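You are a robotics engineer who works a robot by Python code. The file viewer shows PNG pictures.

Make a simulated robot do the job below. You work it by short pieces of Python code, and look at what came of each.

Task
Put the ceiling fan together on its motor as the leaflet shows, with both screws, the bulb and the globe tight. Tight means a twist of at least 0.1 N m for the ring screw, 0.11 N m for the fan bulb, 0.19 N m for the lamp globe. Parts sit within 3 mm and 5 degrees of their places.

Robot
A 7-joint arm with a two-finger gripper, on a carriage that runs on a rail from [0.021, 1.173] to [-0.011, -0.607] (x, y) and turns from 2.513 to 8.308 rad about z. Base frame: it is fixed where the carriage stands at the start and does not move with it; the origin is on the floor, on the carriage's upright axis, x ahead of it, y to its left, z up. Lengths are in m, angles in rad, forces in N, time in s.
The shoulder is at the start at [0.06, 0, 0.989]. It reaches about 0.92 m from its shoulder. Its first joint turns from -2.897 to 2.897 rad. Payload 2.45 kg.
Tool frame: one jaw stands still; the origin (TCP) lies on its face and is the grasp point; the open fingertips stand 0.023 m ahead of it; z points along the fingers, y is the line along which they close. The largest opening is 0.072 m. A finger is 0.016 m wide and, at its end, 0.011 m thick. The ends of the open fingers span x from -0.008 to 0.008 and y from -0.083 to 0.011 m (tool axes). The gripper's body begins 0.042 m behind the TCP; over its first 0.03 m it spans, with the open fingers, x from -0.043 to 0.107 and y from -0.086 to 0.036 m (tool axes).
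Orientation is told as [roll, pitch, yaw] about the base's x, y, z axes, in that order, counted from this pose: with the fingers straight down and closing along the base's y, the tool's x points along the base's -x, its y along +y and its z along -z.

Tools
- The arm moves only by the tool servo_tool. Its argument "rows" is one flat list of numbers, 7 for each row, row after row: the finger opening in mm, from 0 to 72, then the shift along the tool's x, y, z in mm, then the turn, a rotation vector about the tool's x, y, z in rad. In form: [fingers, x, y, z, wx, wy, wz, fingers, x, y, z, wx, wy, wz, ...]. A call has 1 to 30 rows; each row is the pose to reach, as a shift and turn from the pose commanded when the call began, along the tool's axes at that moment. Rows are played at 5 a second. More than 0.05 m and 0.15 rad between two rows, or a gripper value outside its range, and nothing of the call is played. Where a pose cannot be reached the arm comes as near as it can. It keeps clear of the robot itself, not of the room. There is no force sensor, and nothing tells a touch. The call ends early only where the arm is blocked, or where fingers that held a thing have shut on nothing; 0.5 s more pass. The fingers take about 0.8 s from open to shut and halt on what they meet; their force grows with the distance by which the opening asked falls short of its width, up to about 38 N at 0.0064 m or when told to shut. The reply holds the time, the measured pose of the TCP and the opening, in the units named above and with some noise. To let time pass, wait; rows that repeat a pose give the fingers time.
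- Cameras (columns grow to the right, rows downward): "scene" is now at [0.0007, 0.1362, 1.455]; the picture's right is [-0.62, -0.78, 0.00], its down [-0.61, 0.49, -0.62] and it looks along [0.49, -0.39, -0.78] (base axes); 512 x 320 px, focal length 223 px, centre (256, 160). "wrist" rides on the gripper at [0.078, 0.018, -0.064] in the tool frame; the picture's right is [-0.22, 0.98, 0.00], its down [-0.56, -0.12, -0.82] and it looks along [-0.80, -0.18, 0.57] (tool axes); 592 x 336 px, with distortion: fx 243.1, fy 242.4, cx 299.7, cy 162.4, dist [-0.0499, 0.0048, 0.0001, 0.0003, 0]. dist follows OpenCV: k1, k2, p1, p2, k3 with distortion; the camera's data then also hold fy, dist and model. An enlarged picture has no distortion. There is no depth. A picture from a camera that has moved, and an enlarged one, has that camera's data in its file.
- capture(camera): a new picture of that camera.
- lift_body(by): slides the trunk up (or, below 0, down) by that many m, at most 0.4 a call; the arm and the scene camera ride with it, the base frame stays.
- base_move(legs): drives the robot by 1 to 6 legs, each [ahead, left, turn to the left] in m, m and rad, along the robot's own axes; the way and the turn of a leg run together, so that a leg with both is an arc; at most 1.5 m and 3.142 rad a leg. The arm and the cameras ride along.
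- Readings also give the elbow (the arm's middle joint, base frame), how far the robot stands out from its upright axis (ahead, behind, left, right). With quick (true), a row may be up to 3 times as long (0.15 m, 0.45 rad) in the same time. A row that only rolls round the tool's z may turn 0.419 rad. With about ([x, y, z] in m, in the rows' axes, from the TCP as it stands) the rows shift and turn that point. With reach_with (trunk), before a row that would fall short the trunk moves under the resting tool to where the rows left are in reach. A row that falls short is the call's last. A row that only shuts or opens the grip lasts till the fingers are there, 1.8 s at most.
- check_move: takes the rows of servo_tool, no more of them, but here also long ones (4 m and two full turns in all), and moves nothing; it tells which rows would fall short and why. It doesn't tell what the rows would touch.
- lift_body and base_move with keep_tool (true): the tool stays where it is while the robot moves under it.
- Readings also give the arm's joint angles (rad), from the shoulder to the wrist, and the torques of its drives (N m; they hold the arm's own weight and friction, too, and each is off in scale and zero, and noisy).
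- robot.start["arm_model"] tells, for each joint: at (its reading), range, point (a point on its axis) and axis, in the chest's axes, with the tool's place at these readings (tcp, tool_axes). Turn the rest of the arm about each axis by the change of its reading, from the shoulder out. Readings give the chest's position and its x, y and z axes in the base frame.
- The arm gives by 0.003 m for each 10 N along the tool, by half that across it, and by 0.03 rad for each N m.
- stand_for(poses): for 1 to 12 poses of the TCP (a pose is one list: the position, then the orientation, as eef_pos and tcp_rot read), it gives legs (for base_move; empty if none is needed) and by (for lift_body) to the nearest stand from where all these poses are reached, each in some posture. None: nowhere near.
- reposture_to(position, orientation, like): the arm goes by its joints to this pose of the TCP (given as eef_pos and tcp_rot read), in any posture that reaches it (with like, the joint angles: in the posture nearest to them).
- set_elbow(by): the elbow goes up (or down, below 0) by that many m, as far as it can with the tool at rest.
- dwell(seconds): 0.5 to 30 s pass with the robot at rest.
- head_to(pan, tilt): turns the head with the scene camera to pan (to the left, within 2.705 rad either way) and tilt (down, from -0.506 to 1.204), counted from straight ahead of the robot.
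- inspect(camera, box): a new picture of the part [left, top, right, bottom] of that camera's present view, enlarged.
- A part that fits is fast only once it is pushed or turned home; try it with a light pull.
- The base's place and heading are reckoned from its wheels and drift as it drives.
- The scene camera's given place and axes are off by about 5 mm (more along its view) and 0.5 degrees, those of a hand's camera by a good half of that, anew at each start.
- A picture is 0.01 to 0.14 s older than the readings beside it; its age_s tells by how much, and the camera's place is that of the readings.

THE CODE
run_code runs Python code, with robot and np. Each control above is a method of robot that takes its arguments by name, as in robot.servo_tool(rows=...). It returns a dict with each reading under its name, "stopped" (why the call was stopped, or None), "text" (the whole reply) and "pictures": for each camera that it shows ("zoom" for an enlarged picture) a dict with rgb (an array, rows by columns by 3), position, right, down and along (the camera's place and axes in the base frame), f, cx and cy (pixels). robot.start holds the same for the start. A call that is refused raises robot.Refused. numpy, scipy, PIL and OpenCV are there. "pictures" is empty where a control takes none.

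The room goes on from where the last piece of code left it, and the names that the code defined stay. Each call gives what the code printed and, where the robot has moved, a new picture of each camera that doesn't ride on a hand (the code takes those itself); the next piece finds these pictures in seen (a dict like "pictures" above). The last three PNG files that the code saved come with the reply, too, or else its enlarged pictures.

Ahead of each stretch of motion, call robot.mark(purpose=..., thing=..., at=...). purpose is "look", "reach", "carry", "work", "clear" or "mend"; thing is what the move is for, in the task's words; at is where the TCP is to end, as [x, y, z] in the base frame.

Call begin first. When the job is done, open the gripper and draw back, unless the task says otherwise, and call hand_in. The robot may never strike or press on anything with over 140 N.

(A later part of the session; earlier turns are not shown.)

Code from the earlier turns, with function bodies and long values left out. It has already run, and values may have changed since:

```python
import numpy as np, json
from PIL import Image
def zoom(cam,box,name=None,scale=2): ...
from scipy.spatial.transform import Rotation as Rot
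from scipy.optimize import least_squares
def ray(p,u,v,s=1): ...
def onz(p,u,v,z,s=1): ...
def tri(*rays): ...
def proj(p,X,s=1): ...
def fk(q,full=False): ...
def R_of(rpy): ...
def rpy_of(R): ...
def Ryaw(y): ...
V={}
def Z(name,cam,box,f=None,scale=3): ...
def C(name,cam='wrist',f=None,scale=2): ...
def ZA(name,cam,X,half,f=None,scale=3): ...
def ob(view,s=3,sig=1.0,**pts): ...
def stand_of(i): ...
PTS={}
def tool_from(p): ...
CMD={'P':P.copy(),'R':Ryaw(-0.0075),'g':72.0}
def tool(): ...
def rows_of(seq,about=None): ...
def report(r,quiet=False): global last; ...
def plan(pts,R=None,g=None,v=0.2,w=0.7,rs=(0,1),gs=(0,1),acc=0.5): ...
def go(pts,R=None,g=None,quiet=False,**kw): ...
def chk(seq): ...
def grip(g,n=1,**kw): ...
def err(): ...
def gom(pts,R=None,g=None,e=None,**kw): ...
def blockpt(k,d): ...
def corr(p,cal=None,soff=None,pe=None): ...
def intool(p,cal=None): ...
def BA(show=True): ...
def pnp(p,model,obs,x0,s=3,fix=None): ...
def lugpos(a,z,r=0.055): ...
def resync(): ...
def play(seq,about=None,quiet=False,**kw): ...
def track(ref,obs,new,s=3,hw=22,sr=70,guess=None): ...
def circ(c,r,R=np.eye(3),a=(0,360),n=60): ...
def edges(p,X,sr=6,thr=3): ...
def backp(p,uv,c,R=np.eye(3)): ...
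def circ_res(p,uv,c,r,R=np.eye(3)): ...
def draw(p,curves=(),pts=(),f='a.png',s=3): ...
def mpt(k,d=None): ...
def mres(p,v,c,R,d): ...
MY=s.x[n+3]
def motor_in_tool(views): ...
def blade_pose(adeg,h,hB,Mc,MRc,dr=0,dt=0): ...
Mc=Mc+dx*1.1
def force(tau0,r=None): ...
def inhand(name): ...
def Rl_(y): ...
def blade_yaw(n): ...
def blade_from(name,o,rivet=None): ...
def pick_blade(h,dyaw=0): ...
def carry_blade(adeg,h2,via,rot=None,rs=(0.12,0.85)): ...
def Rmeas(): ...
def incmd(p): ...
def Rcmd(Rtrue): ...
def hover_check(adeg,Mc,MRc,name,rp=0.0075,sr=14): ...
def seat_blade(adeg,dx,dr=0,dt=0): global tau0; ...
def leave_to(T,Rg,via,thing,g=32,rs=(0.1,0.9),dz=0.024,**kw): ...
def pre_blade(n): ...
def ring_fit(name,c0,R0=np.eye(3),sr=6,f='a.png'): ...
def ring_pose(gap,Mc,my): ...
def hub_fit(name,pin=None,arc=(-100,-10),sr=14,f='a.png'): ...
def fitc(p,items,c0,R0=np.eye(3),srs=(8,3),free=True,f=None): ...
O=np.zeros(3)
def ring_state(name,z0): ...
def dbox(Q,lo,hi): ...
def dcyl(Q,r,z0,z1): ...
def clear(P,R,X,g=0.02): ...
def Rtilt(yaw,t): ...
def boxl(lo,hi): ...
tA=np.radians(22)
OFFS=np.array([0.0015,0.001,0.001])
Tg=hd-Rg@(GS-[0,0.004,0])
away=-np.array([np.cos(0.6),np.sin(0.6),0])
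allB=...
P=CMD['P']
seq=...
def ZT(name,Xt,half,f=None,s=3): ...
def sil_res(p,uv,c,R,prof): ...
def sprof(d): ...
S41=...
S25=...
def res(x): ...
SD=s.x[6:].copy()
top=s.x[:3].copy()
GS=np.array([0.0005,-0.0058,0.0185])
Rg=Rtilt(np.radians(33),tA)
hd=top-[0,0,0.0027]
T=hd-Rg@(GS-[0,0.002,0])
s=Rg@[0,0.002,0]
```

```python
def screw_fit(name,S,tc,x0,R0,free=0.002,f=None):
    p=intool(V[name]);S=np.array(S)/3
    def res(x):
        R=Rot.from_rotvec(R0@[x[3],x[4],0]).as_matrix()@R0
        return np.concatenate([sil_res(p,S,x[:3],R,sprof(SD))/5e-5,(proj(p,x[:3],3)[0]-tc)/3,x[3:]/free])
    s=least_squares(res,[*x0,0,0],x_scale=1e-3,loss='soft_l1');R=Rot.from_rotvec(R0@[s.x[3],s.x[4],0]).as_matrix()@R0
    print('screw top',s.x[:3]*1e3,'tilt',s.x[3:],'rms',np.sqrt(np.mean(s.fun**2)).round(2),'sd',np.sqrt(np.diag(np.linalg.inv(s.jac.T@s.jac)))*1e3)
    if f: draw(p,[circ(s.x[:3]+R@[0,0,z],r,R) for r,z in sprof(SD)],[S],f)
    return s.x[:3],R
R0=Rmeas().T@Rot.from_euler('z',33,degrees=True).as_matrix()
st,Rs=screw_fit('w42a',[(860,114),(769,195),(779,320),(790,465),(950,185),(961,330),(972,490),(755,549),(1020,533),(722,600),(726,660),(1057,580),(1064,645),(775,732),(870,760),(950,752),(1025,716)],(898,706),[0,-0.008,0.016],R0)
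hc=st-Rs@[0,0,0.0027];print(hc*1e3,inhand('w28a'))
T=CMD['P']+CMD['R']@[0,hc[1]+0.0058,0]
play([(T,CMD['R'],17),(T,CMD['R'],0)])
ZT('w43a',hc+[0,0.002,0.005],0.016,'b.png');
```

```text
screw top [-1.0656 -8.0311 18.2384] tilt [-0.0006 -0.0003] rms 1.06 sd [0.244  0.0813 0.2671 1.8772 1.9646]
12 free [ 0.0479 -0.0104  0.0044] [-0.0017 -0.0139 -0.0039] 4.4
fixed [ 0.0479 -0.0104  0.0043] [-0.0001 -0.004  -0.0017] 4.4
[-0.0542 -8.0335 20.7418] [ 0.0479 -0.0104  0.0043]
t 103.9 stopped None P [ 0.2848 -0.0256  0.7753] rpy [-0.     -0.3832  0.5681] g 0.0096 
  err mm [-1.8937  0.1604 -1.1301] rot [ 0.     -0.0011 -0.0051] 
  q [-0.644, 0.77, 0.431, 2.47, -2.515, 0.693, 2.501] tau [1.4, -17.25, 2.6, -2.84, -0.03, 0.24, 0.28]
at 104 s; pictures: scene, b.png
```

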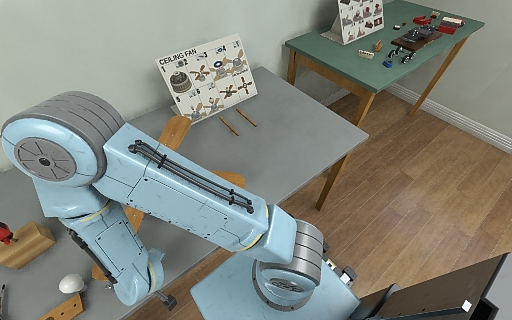

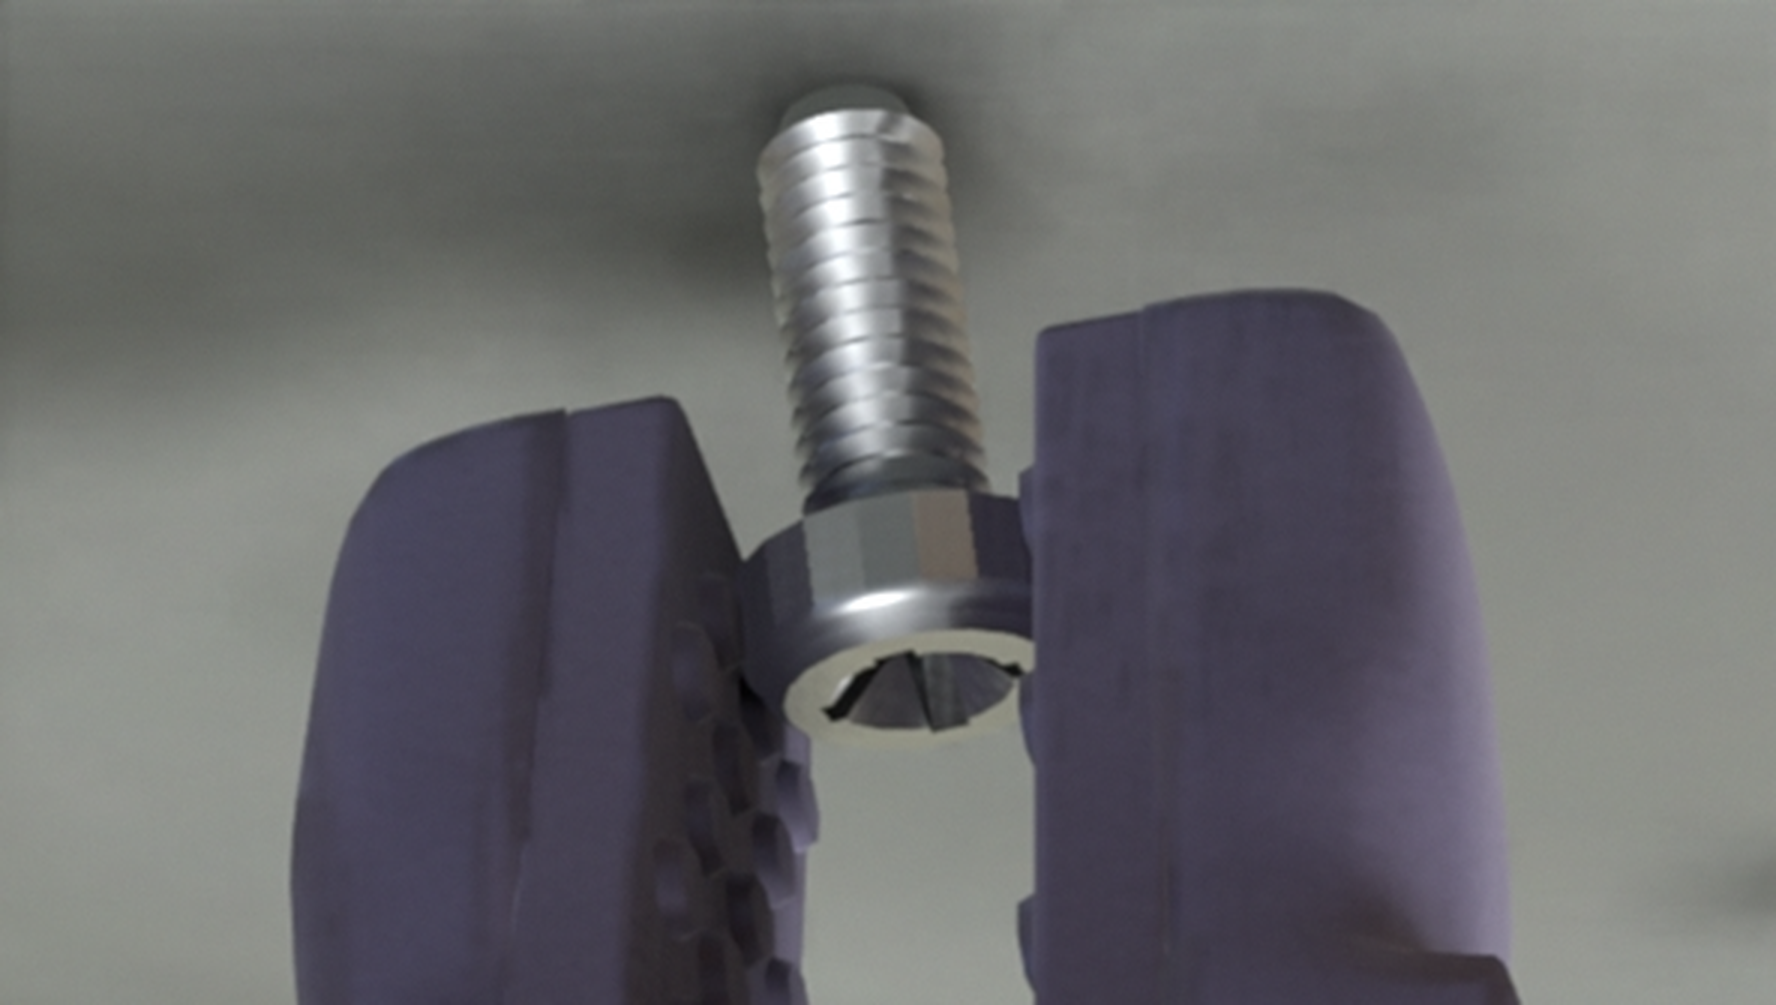

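```python
def holepos(sign,h=0):   # ring's top at the hole, in the commanded frame
    return Mc+[0,0.0007,0]+Rot.from_euler('z',MY).apply([sign*0.057,0,0.0257+h])
tip=np.array([0.0065,-0.006,0.037]);Rg=Rtilt(np.radians(45),tA);T=holepos(-1,0.007)-Rg@tip;P=CMD['P']
seq=plan([P+[0,0,0.012],P+away*0.016+[0,0,0.04],P+away*0.015+[0,0,0.12],P+away*0.012+[0,0,0.175],T+[-0.01,0.005,0.04],T],Rg,v=0.14,acc=0.9,rs=(0.5,0.9))
print([round(1e3*clear(P,R,allB,0.01)) for P,R,g in seq]);print([round(1e3*np.linalg.norm(allB-P-R@tip,axis=1).min()) for P,R,g in seq]);print([round((P+R@tip)[2],3) for P,R,g in seq])
t=robot.check_move(rows=rows_of(seq[:30]))['text'];print(len(seq),t)
if 'every row' in t and min(clear(P,R,allB,0.01) for P,R,g in seq)>0.008:
    robot.mark(purpose='carry',thing='ring screw',at=(T-[0,0,0.014]).tolist())
    play(seq)
    C('w44',f='a.png');ZT('w44a',tip+[0,0,-0.004],0.02,'b.png');ZA('s44a','scene',holepos(-1,0.01),0.03,'c.png',2);
```

```text
[7, 5, 12, 30, 29, 21, 33, 56, 66, 68, 69, 69, 68, 66, 59, 48, 32, 19, 10, 8]
[113, 105, 93, 76, 54, 36, 32, 45, 52, 55, 57, 56, 55, 55, 55, 39, 30, 26, 23, 24]
[np.float64(0.743), np.float64(0.751), np.float64(0.765), np.float64(0.785), np.float64(0.811), np.float64(0.838), np.float64(0.866), np.float64(0.893), np.float64(0.906), np.float64(0.911), np.float64(0.913), np.float64(0.914), np.float64(0.914), np.float64(0.913), np.float64(0.909), np.float64(0.903), np.float64(0.894), np.float64(0.885), np.float64(0.877), np.float64(0.874)]
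20 every row is in reach
at 104 s; pictures: scene
```

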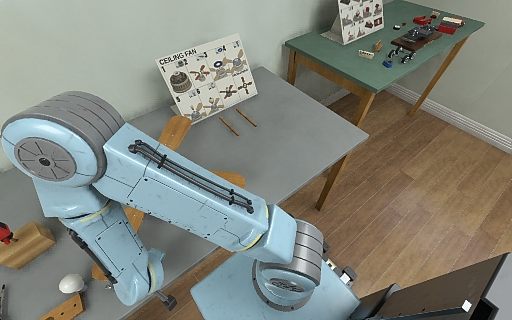

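```python
seq=plan([P+away*0.002+[0,0,0.006],P+away*0.018+[0,0,0.032],P+away*0.015+[0,0,0.12],P+away*0.012+[0,0,0.175],T+[-0.01,0.005,0.04],T],Rg,v=0.14,acc=0.9,rs=(0.5,0.9))
print([round(1e3*clear(P-OFFS,R,allB,0.01)) for P,R,g in seq])
t=robot.check_move(rows=rows_of(seq[:30]))['text'];print(len(seq),t)
if 'every row' in t:
    robot.mark(purpose='carry',thing='ring screw',at=(T-[0,0,0.014]).tolist())
    play(seq)
    C('w44',f='a.png');ZT('w44a',tip+[0,0,-0.004],0.02,'b.png');ZA('s44a','scene',holepos(-1,0.01),0.03,'c.png',2);
```

```text
[10, 11, 17, 31, 32, 23, 33, 56, 65, 67, 69, 69, 68, 66, 59, 48, 31, 19, 10, 7]
20 every row is in reach
t 108.4 stopped None P [ 0.4706 -0.1858  0.9116] rpy [ 0.0025 -0.3796  0.7799] g 0.0096 
  err mm [-1.0169 -0.0756  0.937 ] rot [-0.0014  0.0047 -0.0046] 
  q [0.328, 0.51, 0.745, 2.244, -0.852, 0.26, 0.185] tau [0.95, -15.44, 3.42, -6.94, -0.1, -0.44, 0.27]
at 108 s; pictures: scene, a.png, b.png, c.png
```

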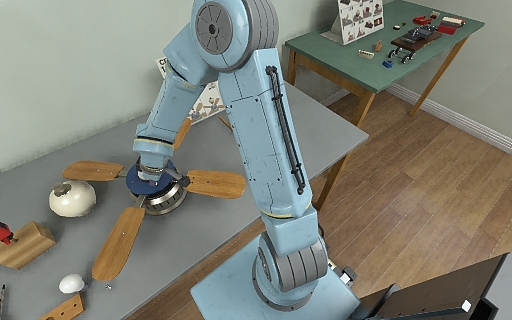

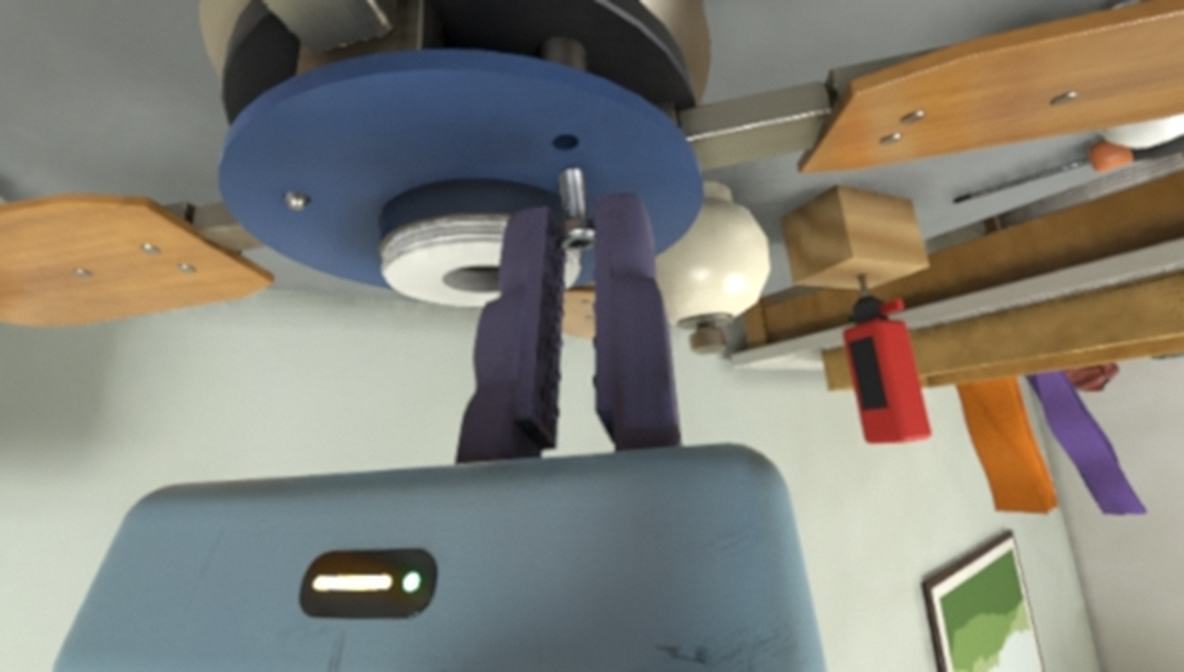

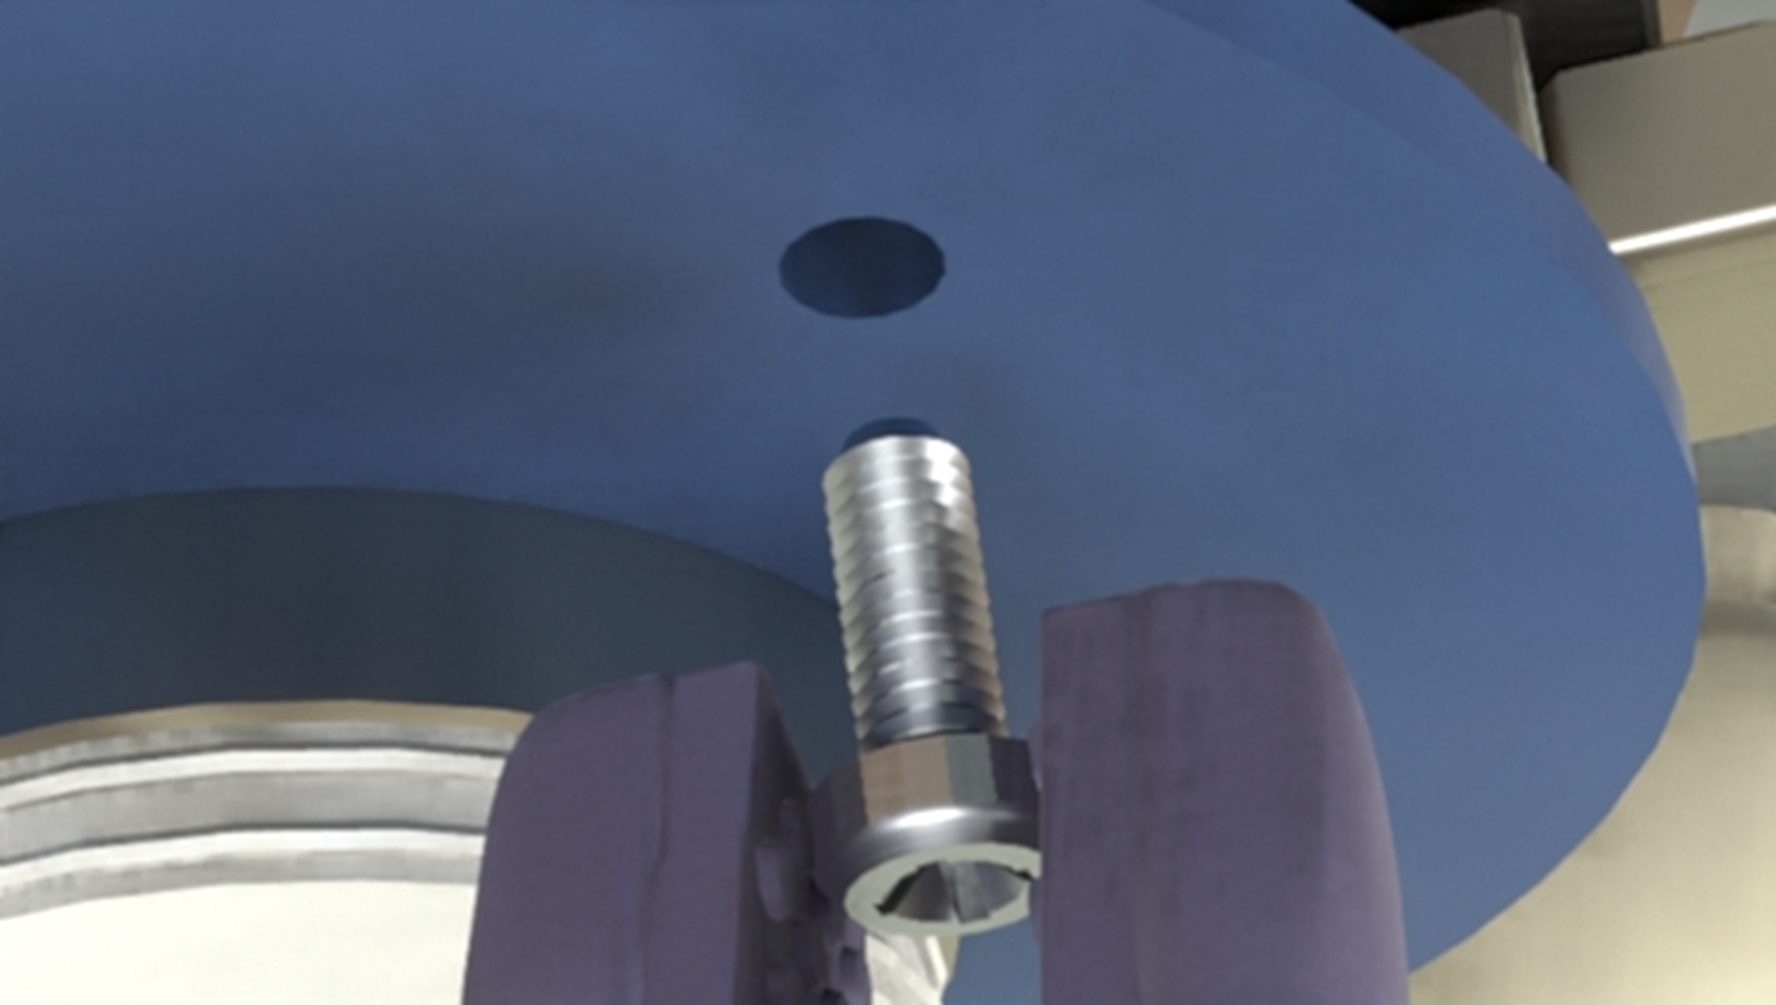

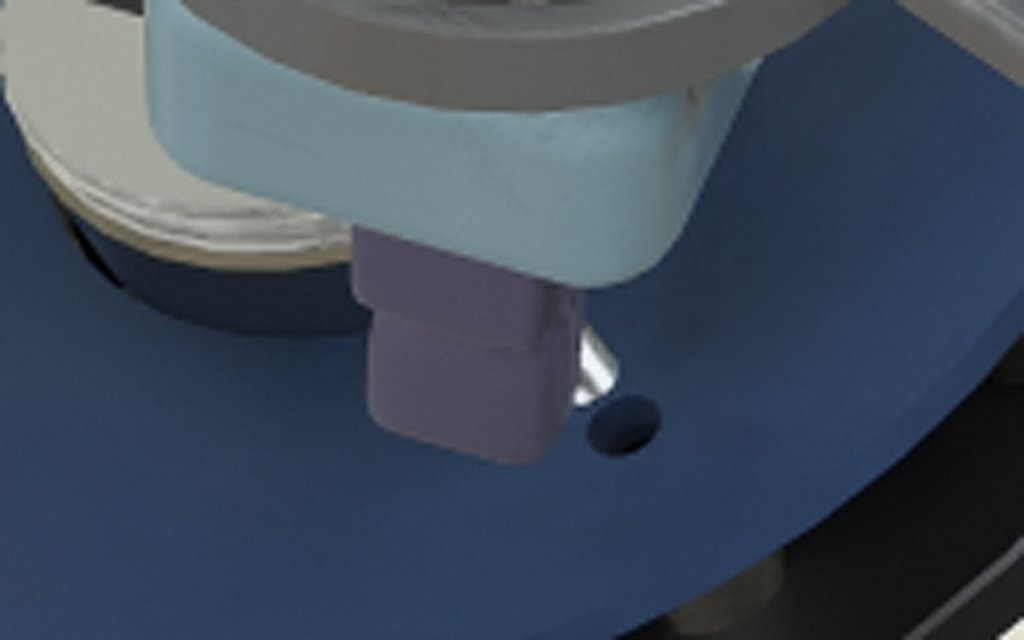

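```python
Rs0=Rs.copy()
st,Rs=screw_fit('w44a',[(890,417),(824,490),(840,610),(856,725),(970,468),(987,590),(1004,715),(930,735),(985,735),(835,773),(846,905),(880,928),(935,935),(990,927),(1022,912)],(952,891),[-.001,-0.005,0.018],Rs0,free=np.array([0.1,0.008]),f='b.png')
st2,Rs2=screw_fit('w43a',[(845,84),(758,175),(779,330),(799,475),(943,150),(964,305),(986,460),(900,491),(965,490),(775,535),(783,706),(825,736),(895,746),(965,735),(1010,715)],(921,691),[-.001,-0.005,0.018],Rs0,free=np.array([0.1,0.008]))
def ring_cmd(name,box,arcs,holes,f='a.png',srs=(6,3),z=0.0257):
    Z(name,'wrist',box);p=incmd(V[name])
    it=[(O,.076,a,30) for a in arcs[0]]+[(np.array([0,0,-.005]),.076,a,30) for a in arcs[1]]+[(np.array([s*.057,0,0]),.0035,(0,360),40) for s in holes]
    c,R,e=fitc(p,it,Mc+[0,0.0007,z],Rot.from_euler('z',-0.012).as_matrix(),srs=srs,f=f);print('ring',c,Rot.from_matrix(R).as_rotvec(),e);return c,R
c,R=ring_cmd('w44b',[100,10,365,160],([(-75,-20),(95,130)],[(160,262)]),[-1])
hole=c+R@[-.057,0,0];p=incmd(V['w44a'])
E=edges(p,circ(hole,.0035),6);Q=backp(p,E,hole);x=least_squares(lambda x:np.linalg.norm(Q[:,:2]-x[:2],axis=1)-x[2],[0,0,.0035],loss='soft_l1',f_scale=5e-5).x;print(x*1e3)
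hole=hole+[x[0],x[1],0];tip=st-Rs@[0,0,SD[5]];rel=CMD['P']+Rmeas()@tip-hole;print('tip rel hole',rel*1e3)
q=corr(V['s44a']);hs=onz(q,624,425,0.8662,2);ax=Rmeas()@Rs
draw(q,[circ(hs,.0035),circ(hs+rel+ax@[0,0,.001],.003,ax),circ(hs+rel+ax@[0,0,.008],.003,ax)],f='c.png',s=2)
```

```text
screw top [-1.1919 -5.2092 18.1653] tilt [-0.0001  0.    ] rms 8.12 sd [ 1.2024  0.4618  1.1993 28.5217  7.8343]
screw top [-1.5351 -5.3979 18.6267] tilt [-0.0005  0.0001] rms 8.45 sd [ 1.1593  0.3911  1.1423 26.0789  7.9241]
ring [ 0.5383 -0.1856  0.8662] [ 0.0009 -0.0021 -0.0089] 0.36
[ 0.0244 -0.0206  3.4941]
tip rel hole [-0.4655  1.1695  7.804 ]
at 108 s; pictures: b.png, a.png, c.png
```

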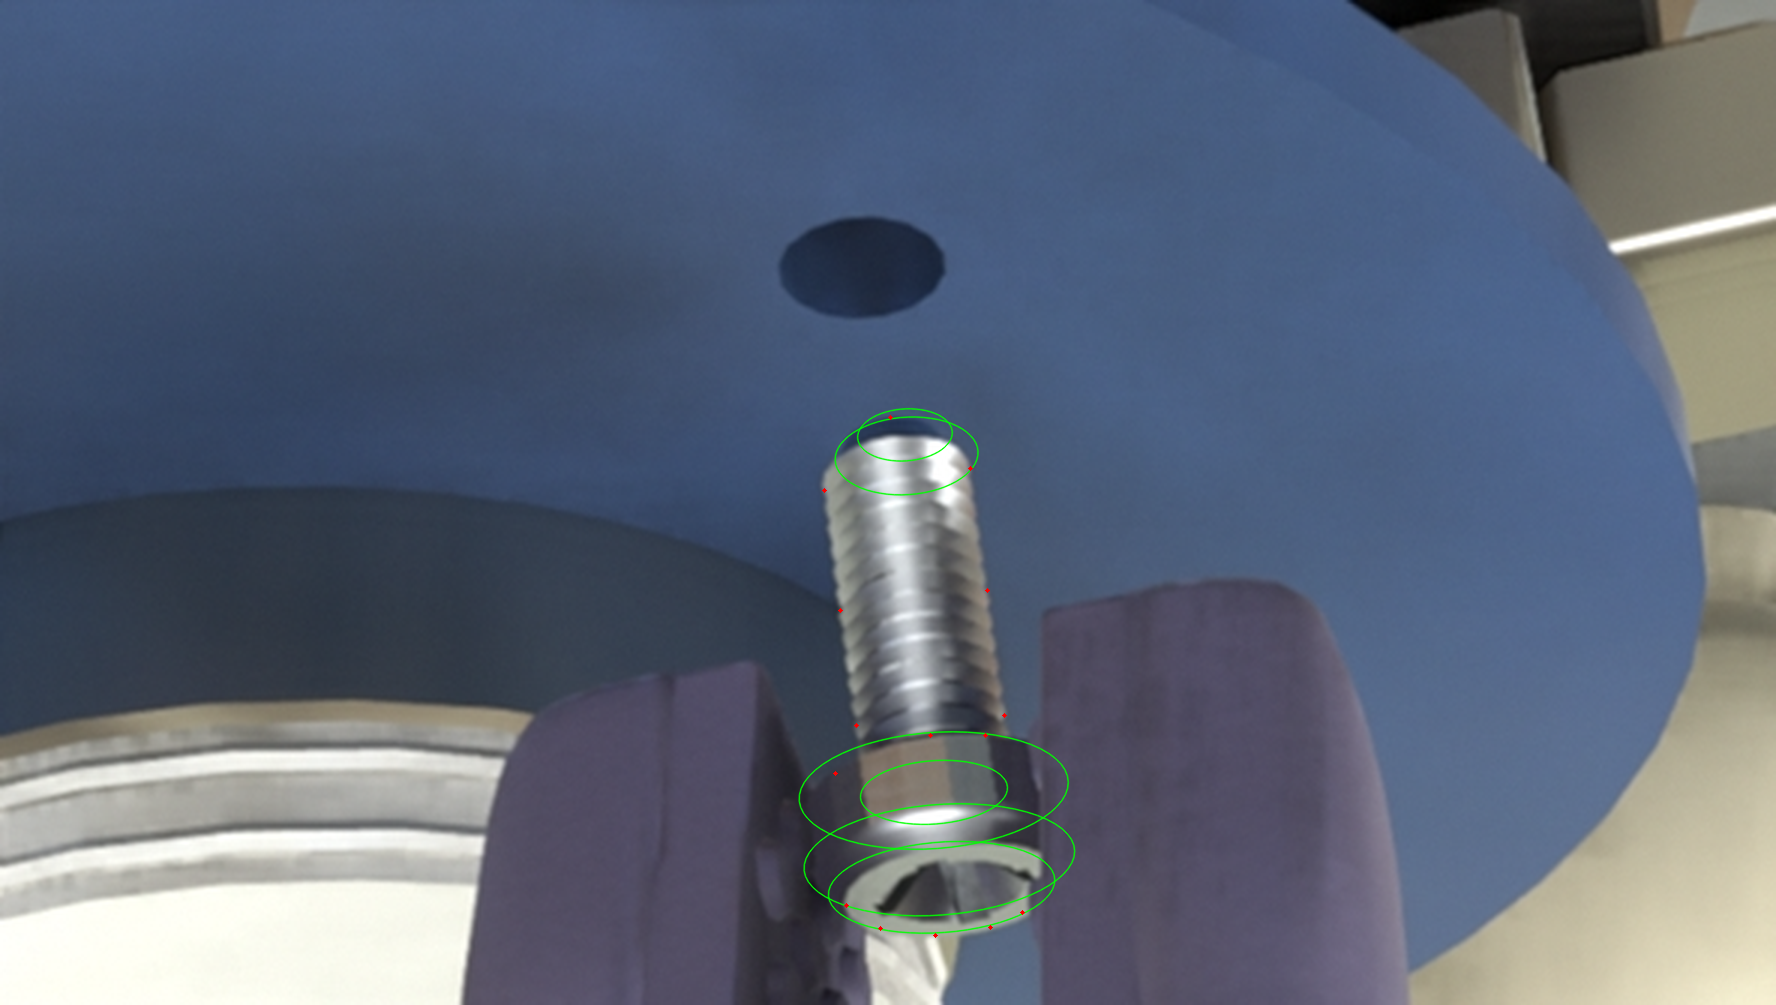

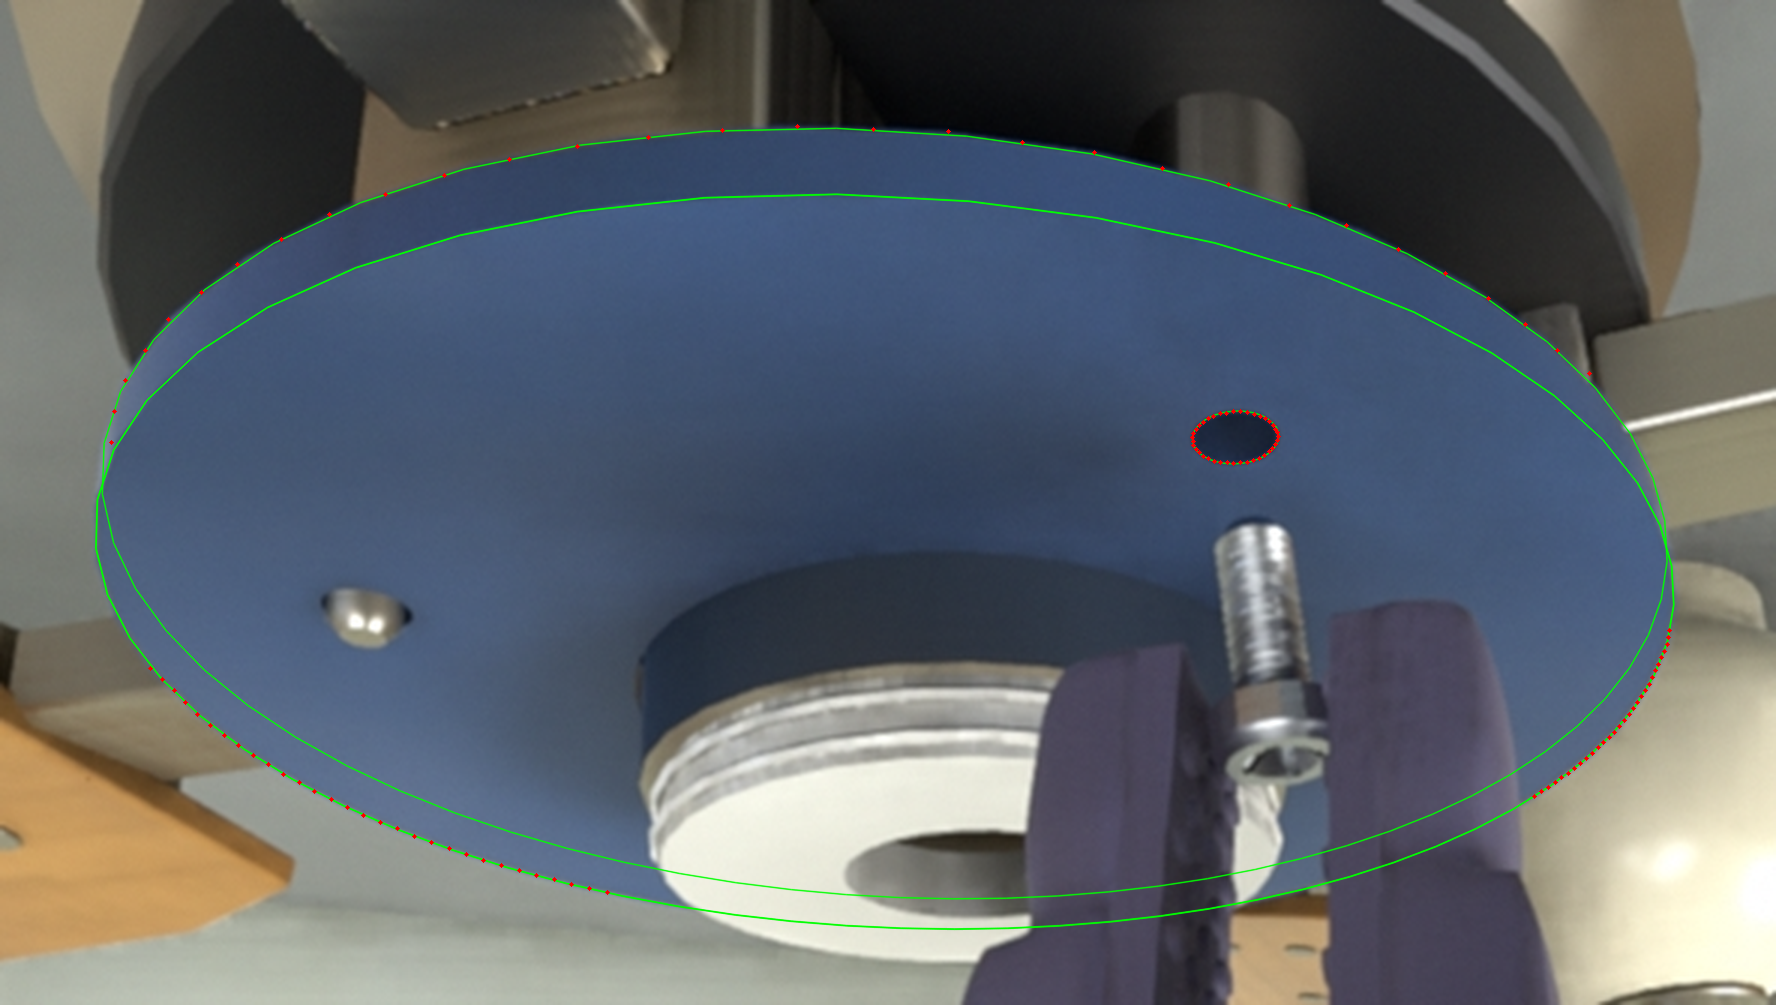

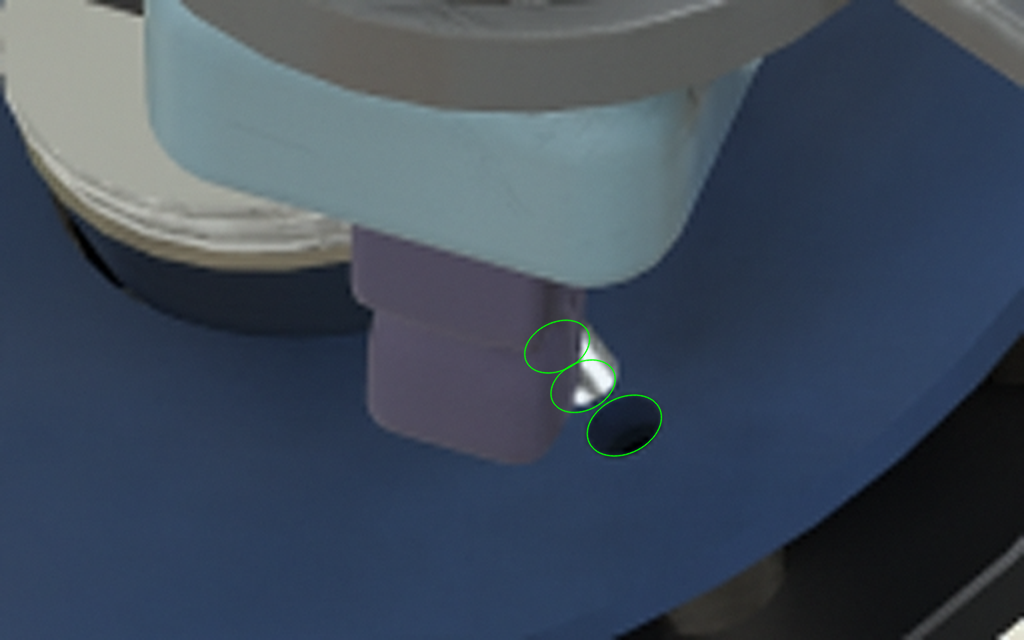

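```python
import inspect as _i
S=[(890,417),(824,490),(840,610),(856,725),(970,468),(987,590),(1004,715),(835,773),(880,928),(935,935),(990,927),(1022,912)]
st,Rs=screw_fit('w44a',S,np.array([952,891]),[-.001,-.005,.018],Rs0,free=np.array([0.1,0.008]),f='a.png')
C('w44c','wrist','b.png')
print(V['w44a']['rgb'].shape)
```

```text
screw top [-1.9918 -4.8903 18.8449] tilt [-0.0553  0.0068] rms 1.75 sd [ 0.3605  0.1511  0.3372 11.7612 10.5413]
(335, 592, 3)
at 108 s; pictures: a.png, b.png
```

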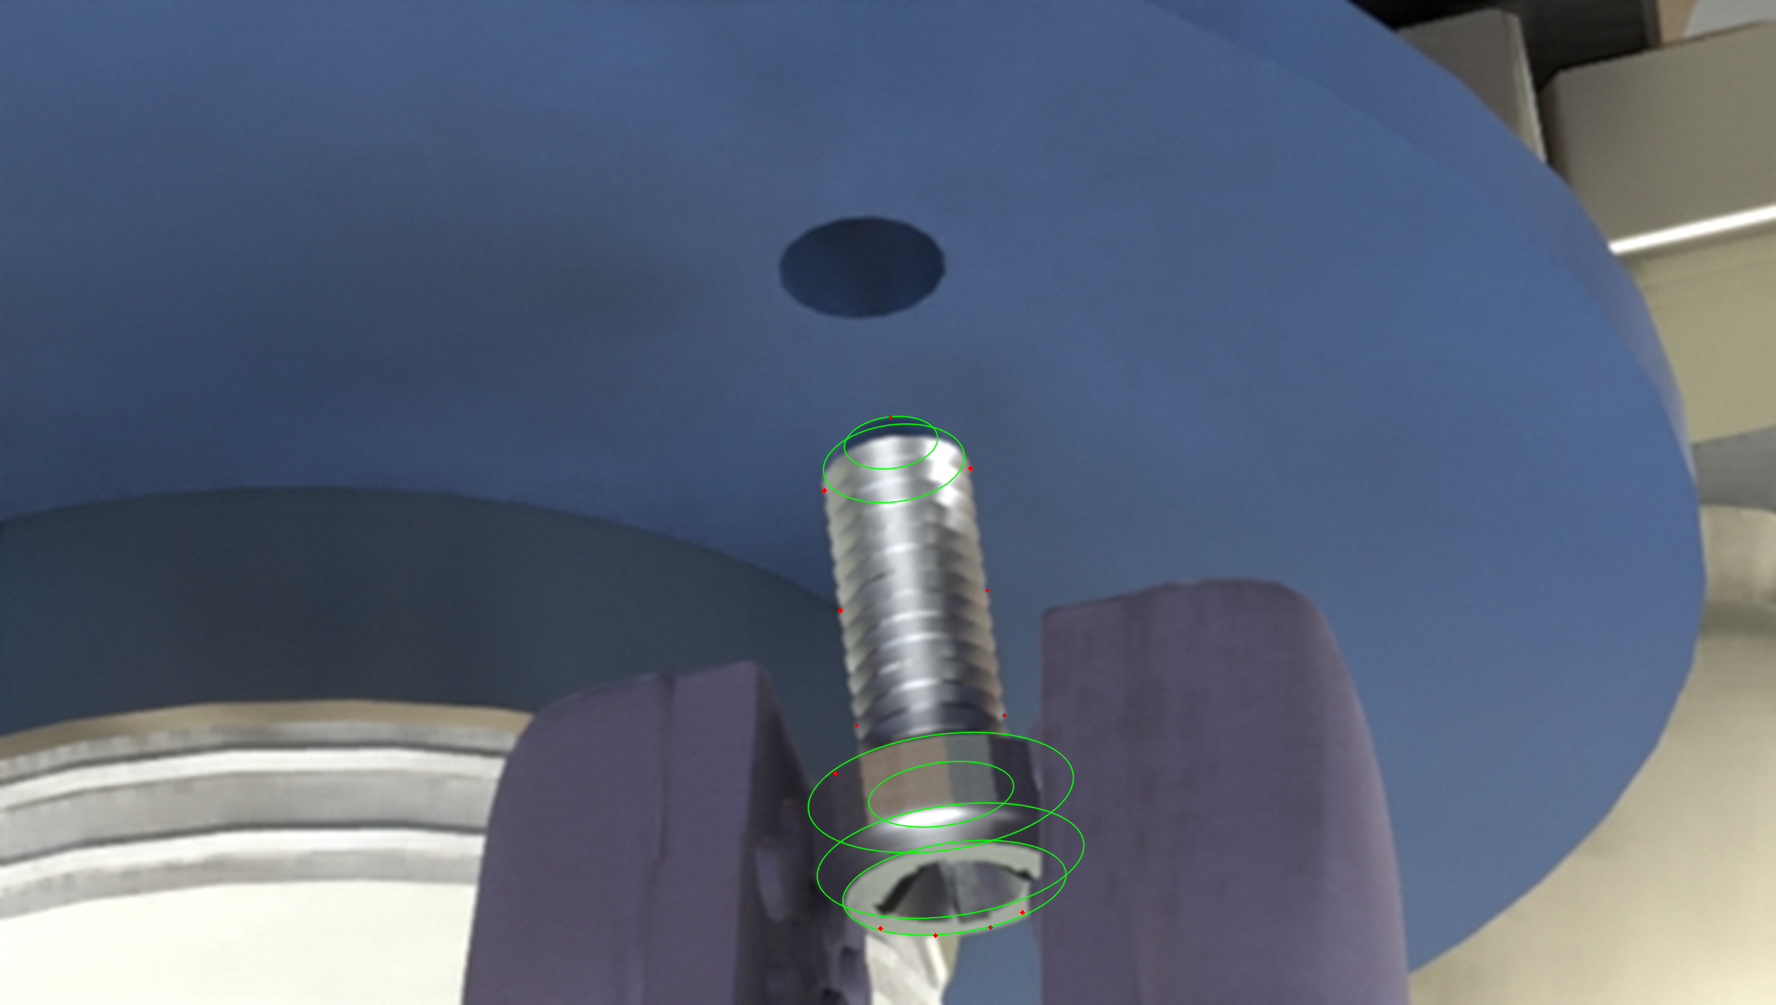

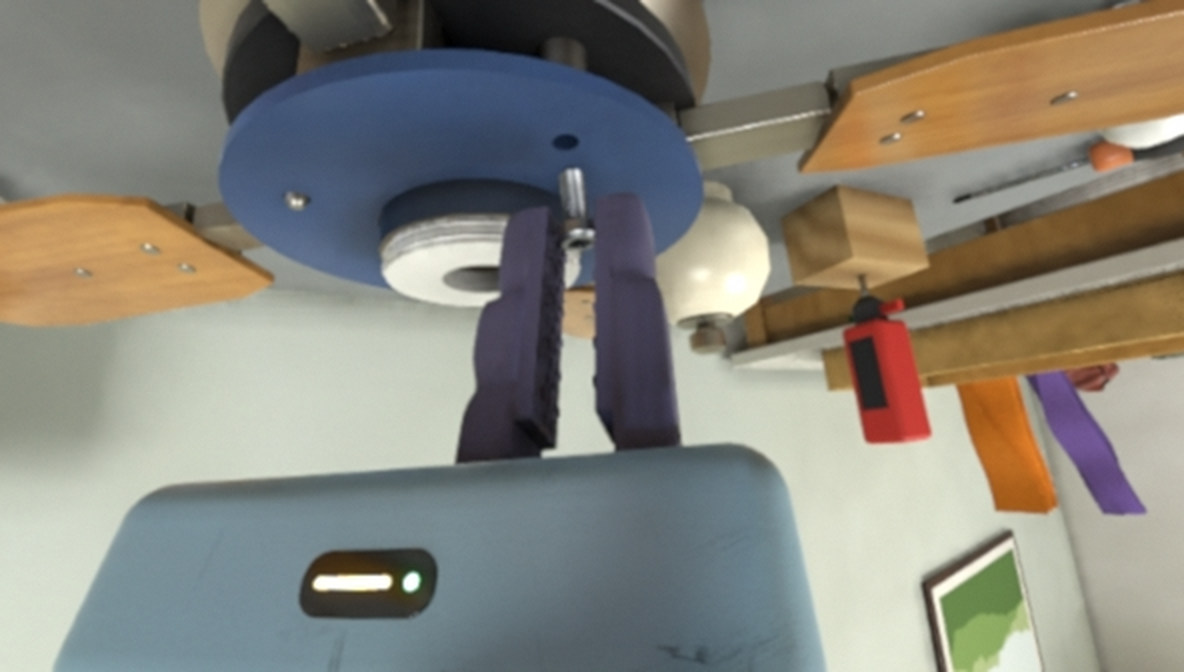

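```python
Rm=Rmeas()
for top,Rr in [(st,Rs),(np.array([-.0012,-.0049,.0182]),Rs)]:
    tip=top+Rr@[0,0,-SD[5]]
    print('tip tool',tip*1e3,'rel hole',(CMD['P']+Rm@tip-hole)*1e3,'axis',Rm@Rr[:,2])
p=incmd(V['w44a']);print(p['position'],(hole-p['position'])/np.linalg.norm(hole-p['position']),np.linalg.norm(hole-p['position']))
im=Image.fromarray(V['w44a']['rgb']).resize((1776,1005),Image.LANCZOS).crop((700,180,1200,1005)).resize((1000,1650),Image.LANCZOS);im.save('a.png')
ZA('s44','scene',hole+[0,0,0.015],0.04,'b.png')
```

```text
tip tool [ 5.7413 -6.0314 37.6101] rel hole [0.7062 1.2017 7.5021] axis [-0.0312  0.0458  0.9985]
tip tool [ 6.5332 -6.0411 36.9652] rel hole [0.0208 0.5085 7.8065] axis [-0.0312  0.0458  0.9985]
[ 0.3884 -0.2438  0.9417] [ 0.6965  0.4399 -0.5669] 0.13333481162533123
at 108 s; pictures: a.png, b.png
```

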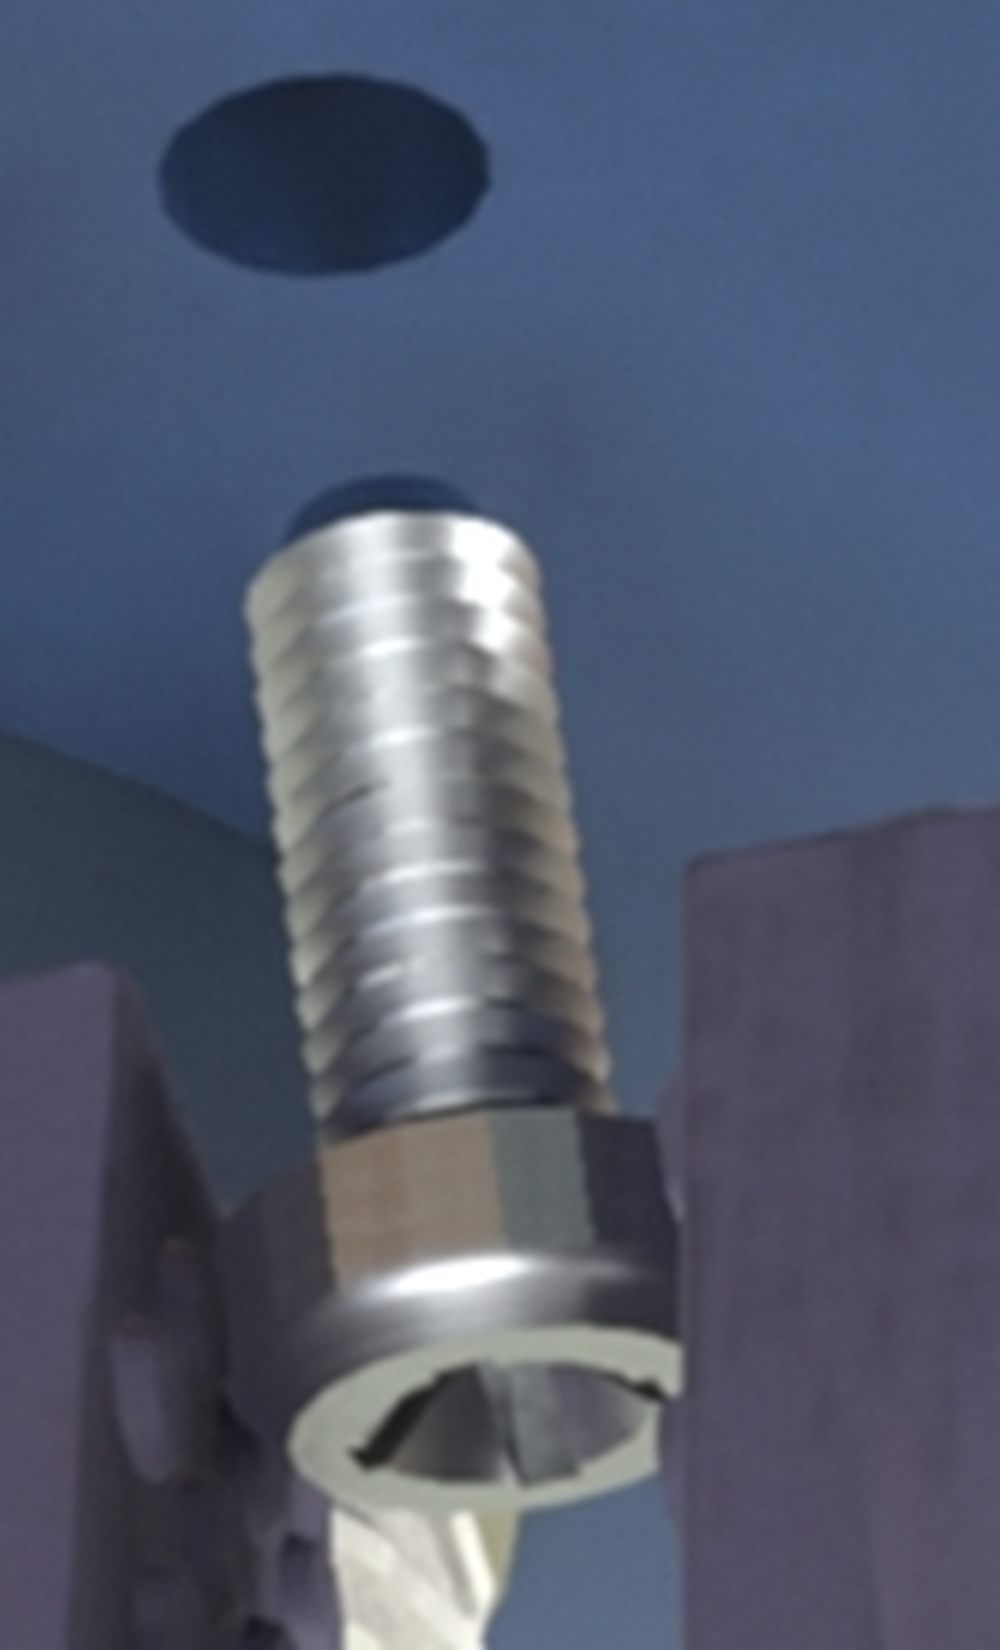

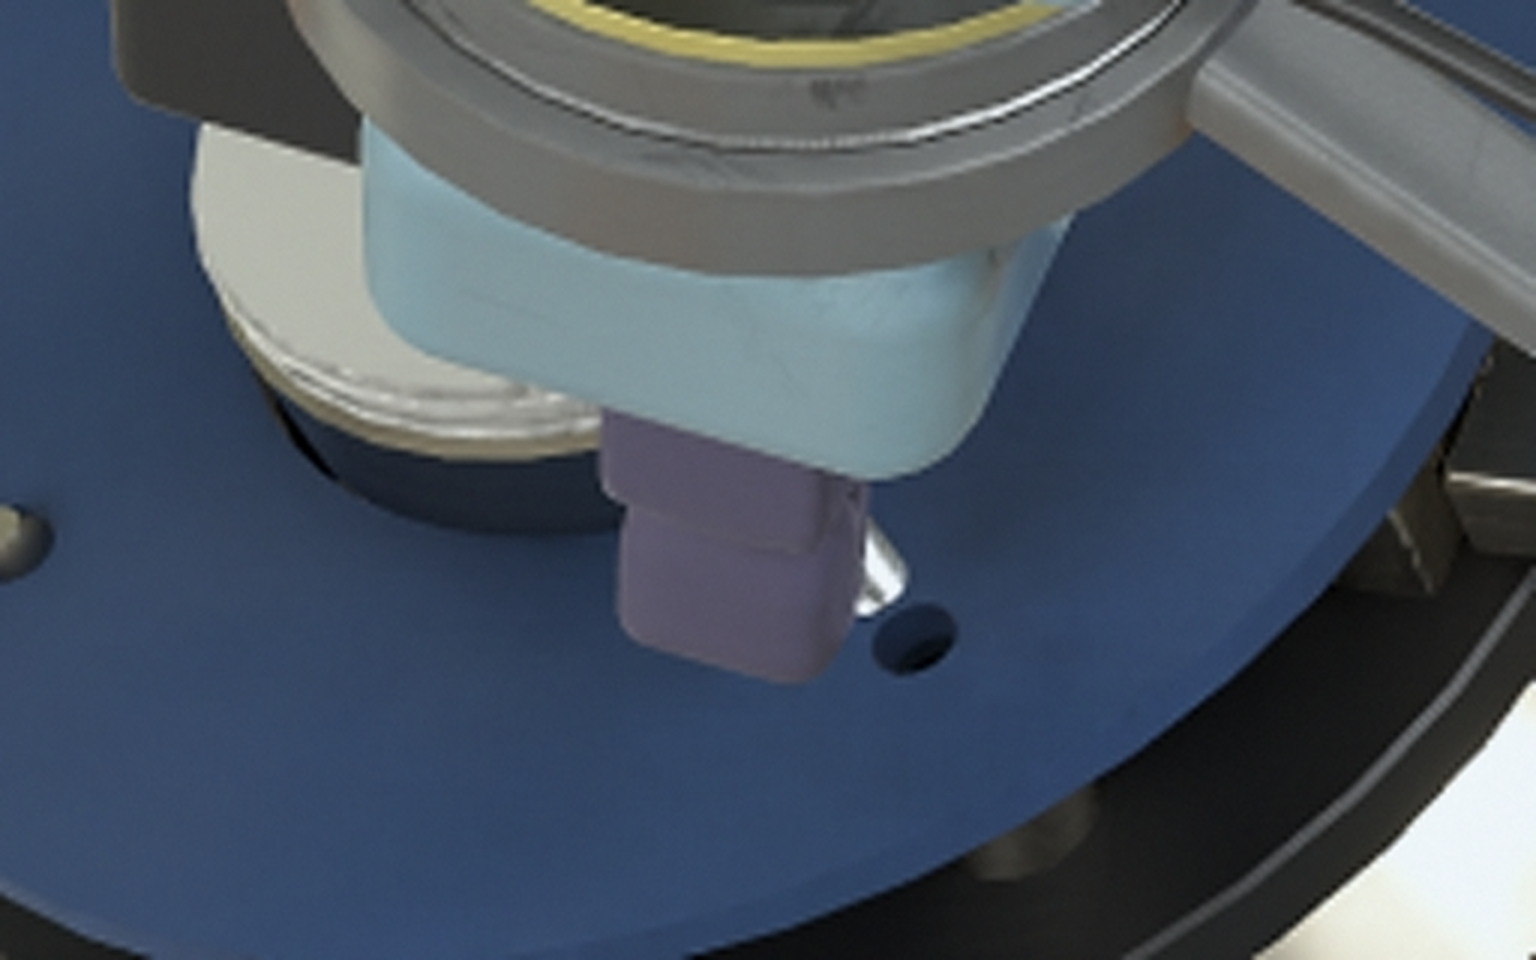

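```python
def shiftcam(p,X,uv):
    q=dict(p);d=ray(p,np.array(uv,float))
    return q,d
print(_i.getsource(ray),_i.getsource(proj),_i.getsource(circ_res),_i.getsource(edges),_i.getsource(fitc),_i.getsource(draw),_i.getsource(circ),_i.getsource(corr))
print(V['s44']['rgb'].shape)
```

```text
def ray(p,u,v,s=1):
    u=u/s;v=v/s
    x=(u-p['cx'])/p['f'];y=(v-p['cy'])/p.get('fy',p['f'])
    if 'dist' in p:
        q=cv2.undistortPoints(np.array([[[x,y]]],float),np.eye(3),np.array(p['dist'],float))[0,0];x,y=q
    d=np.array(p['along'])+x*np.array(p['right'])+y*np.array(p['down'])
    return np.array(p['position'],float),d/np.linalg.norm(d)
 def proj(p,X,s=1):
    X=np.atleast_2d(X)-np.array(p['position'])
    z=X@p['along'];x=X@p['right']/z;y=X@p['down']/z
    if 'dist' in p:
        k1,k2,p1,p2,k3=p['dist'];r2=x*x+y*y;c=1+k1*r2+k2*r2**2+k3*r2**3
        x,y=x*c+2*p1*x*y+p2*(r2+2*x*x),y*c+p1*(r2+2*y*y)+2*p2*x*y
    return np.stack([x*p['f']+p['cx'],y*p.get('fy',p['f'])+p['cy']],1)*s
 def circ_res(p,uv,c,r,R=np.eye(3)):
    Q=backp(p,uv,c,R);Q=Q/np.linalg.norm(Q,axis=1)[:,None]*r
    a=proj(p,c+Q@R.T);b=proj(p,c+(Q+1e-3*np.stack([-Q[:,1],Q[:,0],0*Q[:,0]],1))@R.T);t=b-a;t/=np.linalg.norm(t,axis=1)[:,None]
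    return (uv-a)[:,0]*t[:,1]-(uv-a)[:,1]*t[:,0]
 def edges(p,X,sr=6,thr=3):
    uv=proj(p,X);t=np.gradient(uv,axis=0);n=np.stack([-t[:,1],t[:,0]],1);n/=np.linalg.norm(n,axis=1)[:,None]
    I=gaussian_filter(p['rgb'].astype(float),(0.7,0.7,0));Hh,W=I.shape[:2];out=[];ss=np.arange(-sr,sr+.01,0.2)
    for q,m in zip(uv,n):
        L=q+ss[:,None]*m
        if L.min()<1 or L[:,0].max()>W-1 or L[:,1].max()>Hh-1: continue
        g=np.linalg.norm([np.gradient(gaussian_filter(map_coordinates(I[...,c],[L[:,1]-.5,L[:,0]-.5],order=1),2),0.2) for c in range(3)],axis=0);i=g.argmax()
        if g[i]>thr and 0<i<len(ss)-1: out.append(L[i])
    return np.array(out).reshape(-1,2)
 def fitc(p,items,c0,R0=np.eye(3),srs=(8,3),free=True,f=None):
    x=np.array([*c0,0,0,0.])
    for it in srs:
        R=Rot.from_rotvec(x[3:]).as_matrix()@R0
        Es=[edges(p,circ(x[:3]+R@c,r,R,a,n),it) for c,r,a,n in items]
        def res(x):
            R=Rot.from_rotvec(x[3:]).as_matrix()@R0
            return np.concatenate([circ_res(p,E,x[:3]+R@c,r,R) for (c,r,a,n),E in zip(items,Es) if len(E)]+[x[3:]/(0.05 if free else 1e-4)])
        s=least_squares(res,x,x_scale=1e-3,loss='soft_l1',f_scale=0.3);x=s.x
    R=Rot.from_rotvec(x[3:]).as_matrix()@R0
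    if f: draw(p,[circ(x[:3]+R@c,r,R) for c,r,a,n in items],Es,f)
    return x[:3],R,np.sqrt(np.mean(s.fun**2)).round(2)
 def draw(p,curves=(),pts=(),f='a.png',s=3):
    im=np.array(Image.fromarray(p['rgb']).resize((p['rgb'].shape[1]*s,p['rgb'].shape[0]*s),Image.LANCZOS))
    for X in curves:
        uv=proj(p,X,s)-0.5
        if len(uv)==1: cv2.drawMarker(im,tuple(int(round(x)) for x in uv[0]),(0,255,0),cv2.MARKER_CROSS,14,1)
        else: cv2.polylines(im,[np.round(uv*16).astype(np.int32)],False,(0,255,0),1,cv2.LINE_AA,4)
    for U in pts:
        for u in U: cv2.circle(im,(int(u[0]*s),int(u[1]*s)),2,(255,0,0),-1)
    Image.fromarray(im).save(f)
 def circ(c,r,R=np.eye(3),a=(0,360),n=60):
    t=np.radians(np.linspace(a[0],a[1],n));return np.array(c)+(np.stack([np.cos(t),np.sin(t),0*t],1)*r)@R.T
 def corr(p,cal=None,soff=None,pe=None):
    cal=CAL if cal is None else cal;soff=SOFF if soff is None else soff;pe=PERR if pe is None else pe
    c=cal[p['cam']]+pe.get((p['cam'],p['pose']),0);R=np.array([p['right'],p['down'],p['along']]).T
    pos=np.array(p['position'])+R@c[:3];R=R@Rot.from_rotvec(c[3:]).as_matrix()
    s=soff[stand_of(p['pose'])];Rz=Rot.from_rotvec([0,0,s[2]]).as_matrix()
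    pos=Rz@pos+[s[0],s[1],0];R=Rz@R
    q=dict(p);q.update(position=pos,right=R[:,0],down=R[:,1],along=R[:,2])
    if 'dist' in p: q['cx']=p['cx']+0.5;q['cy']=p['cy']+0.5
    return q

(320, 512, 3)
at 108 s; pictures: none, as the robot has not moved
```

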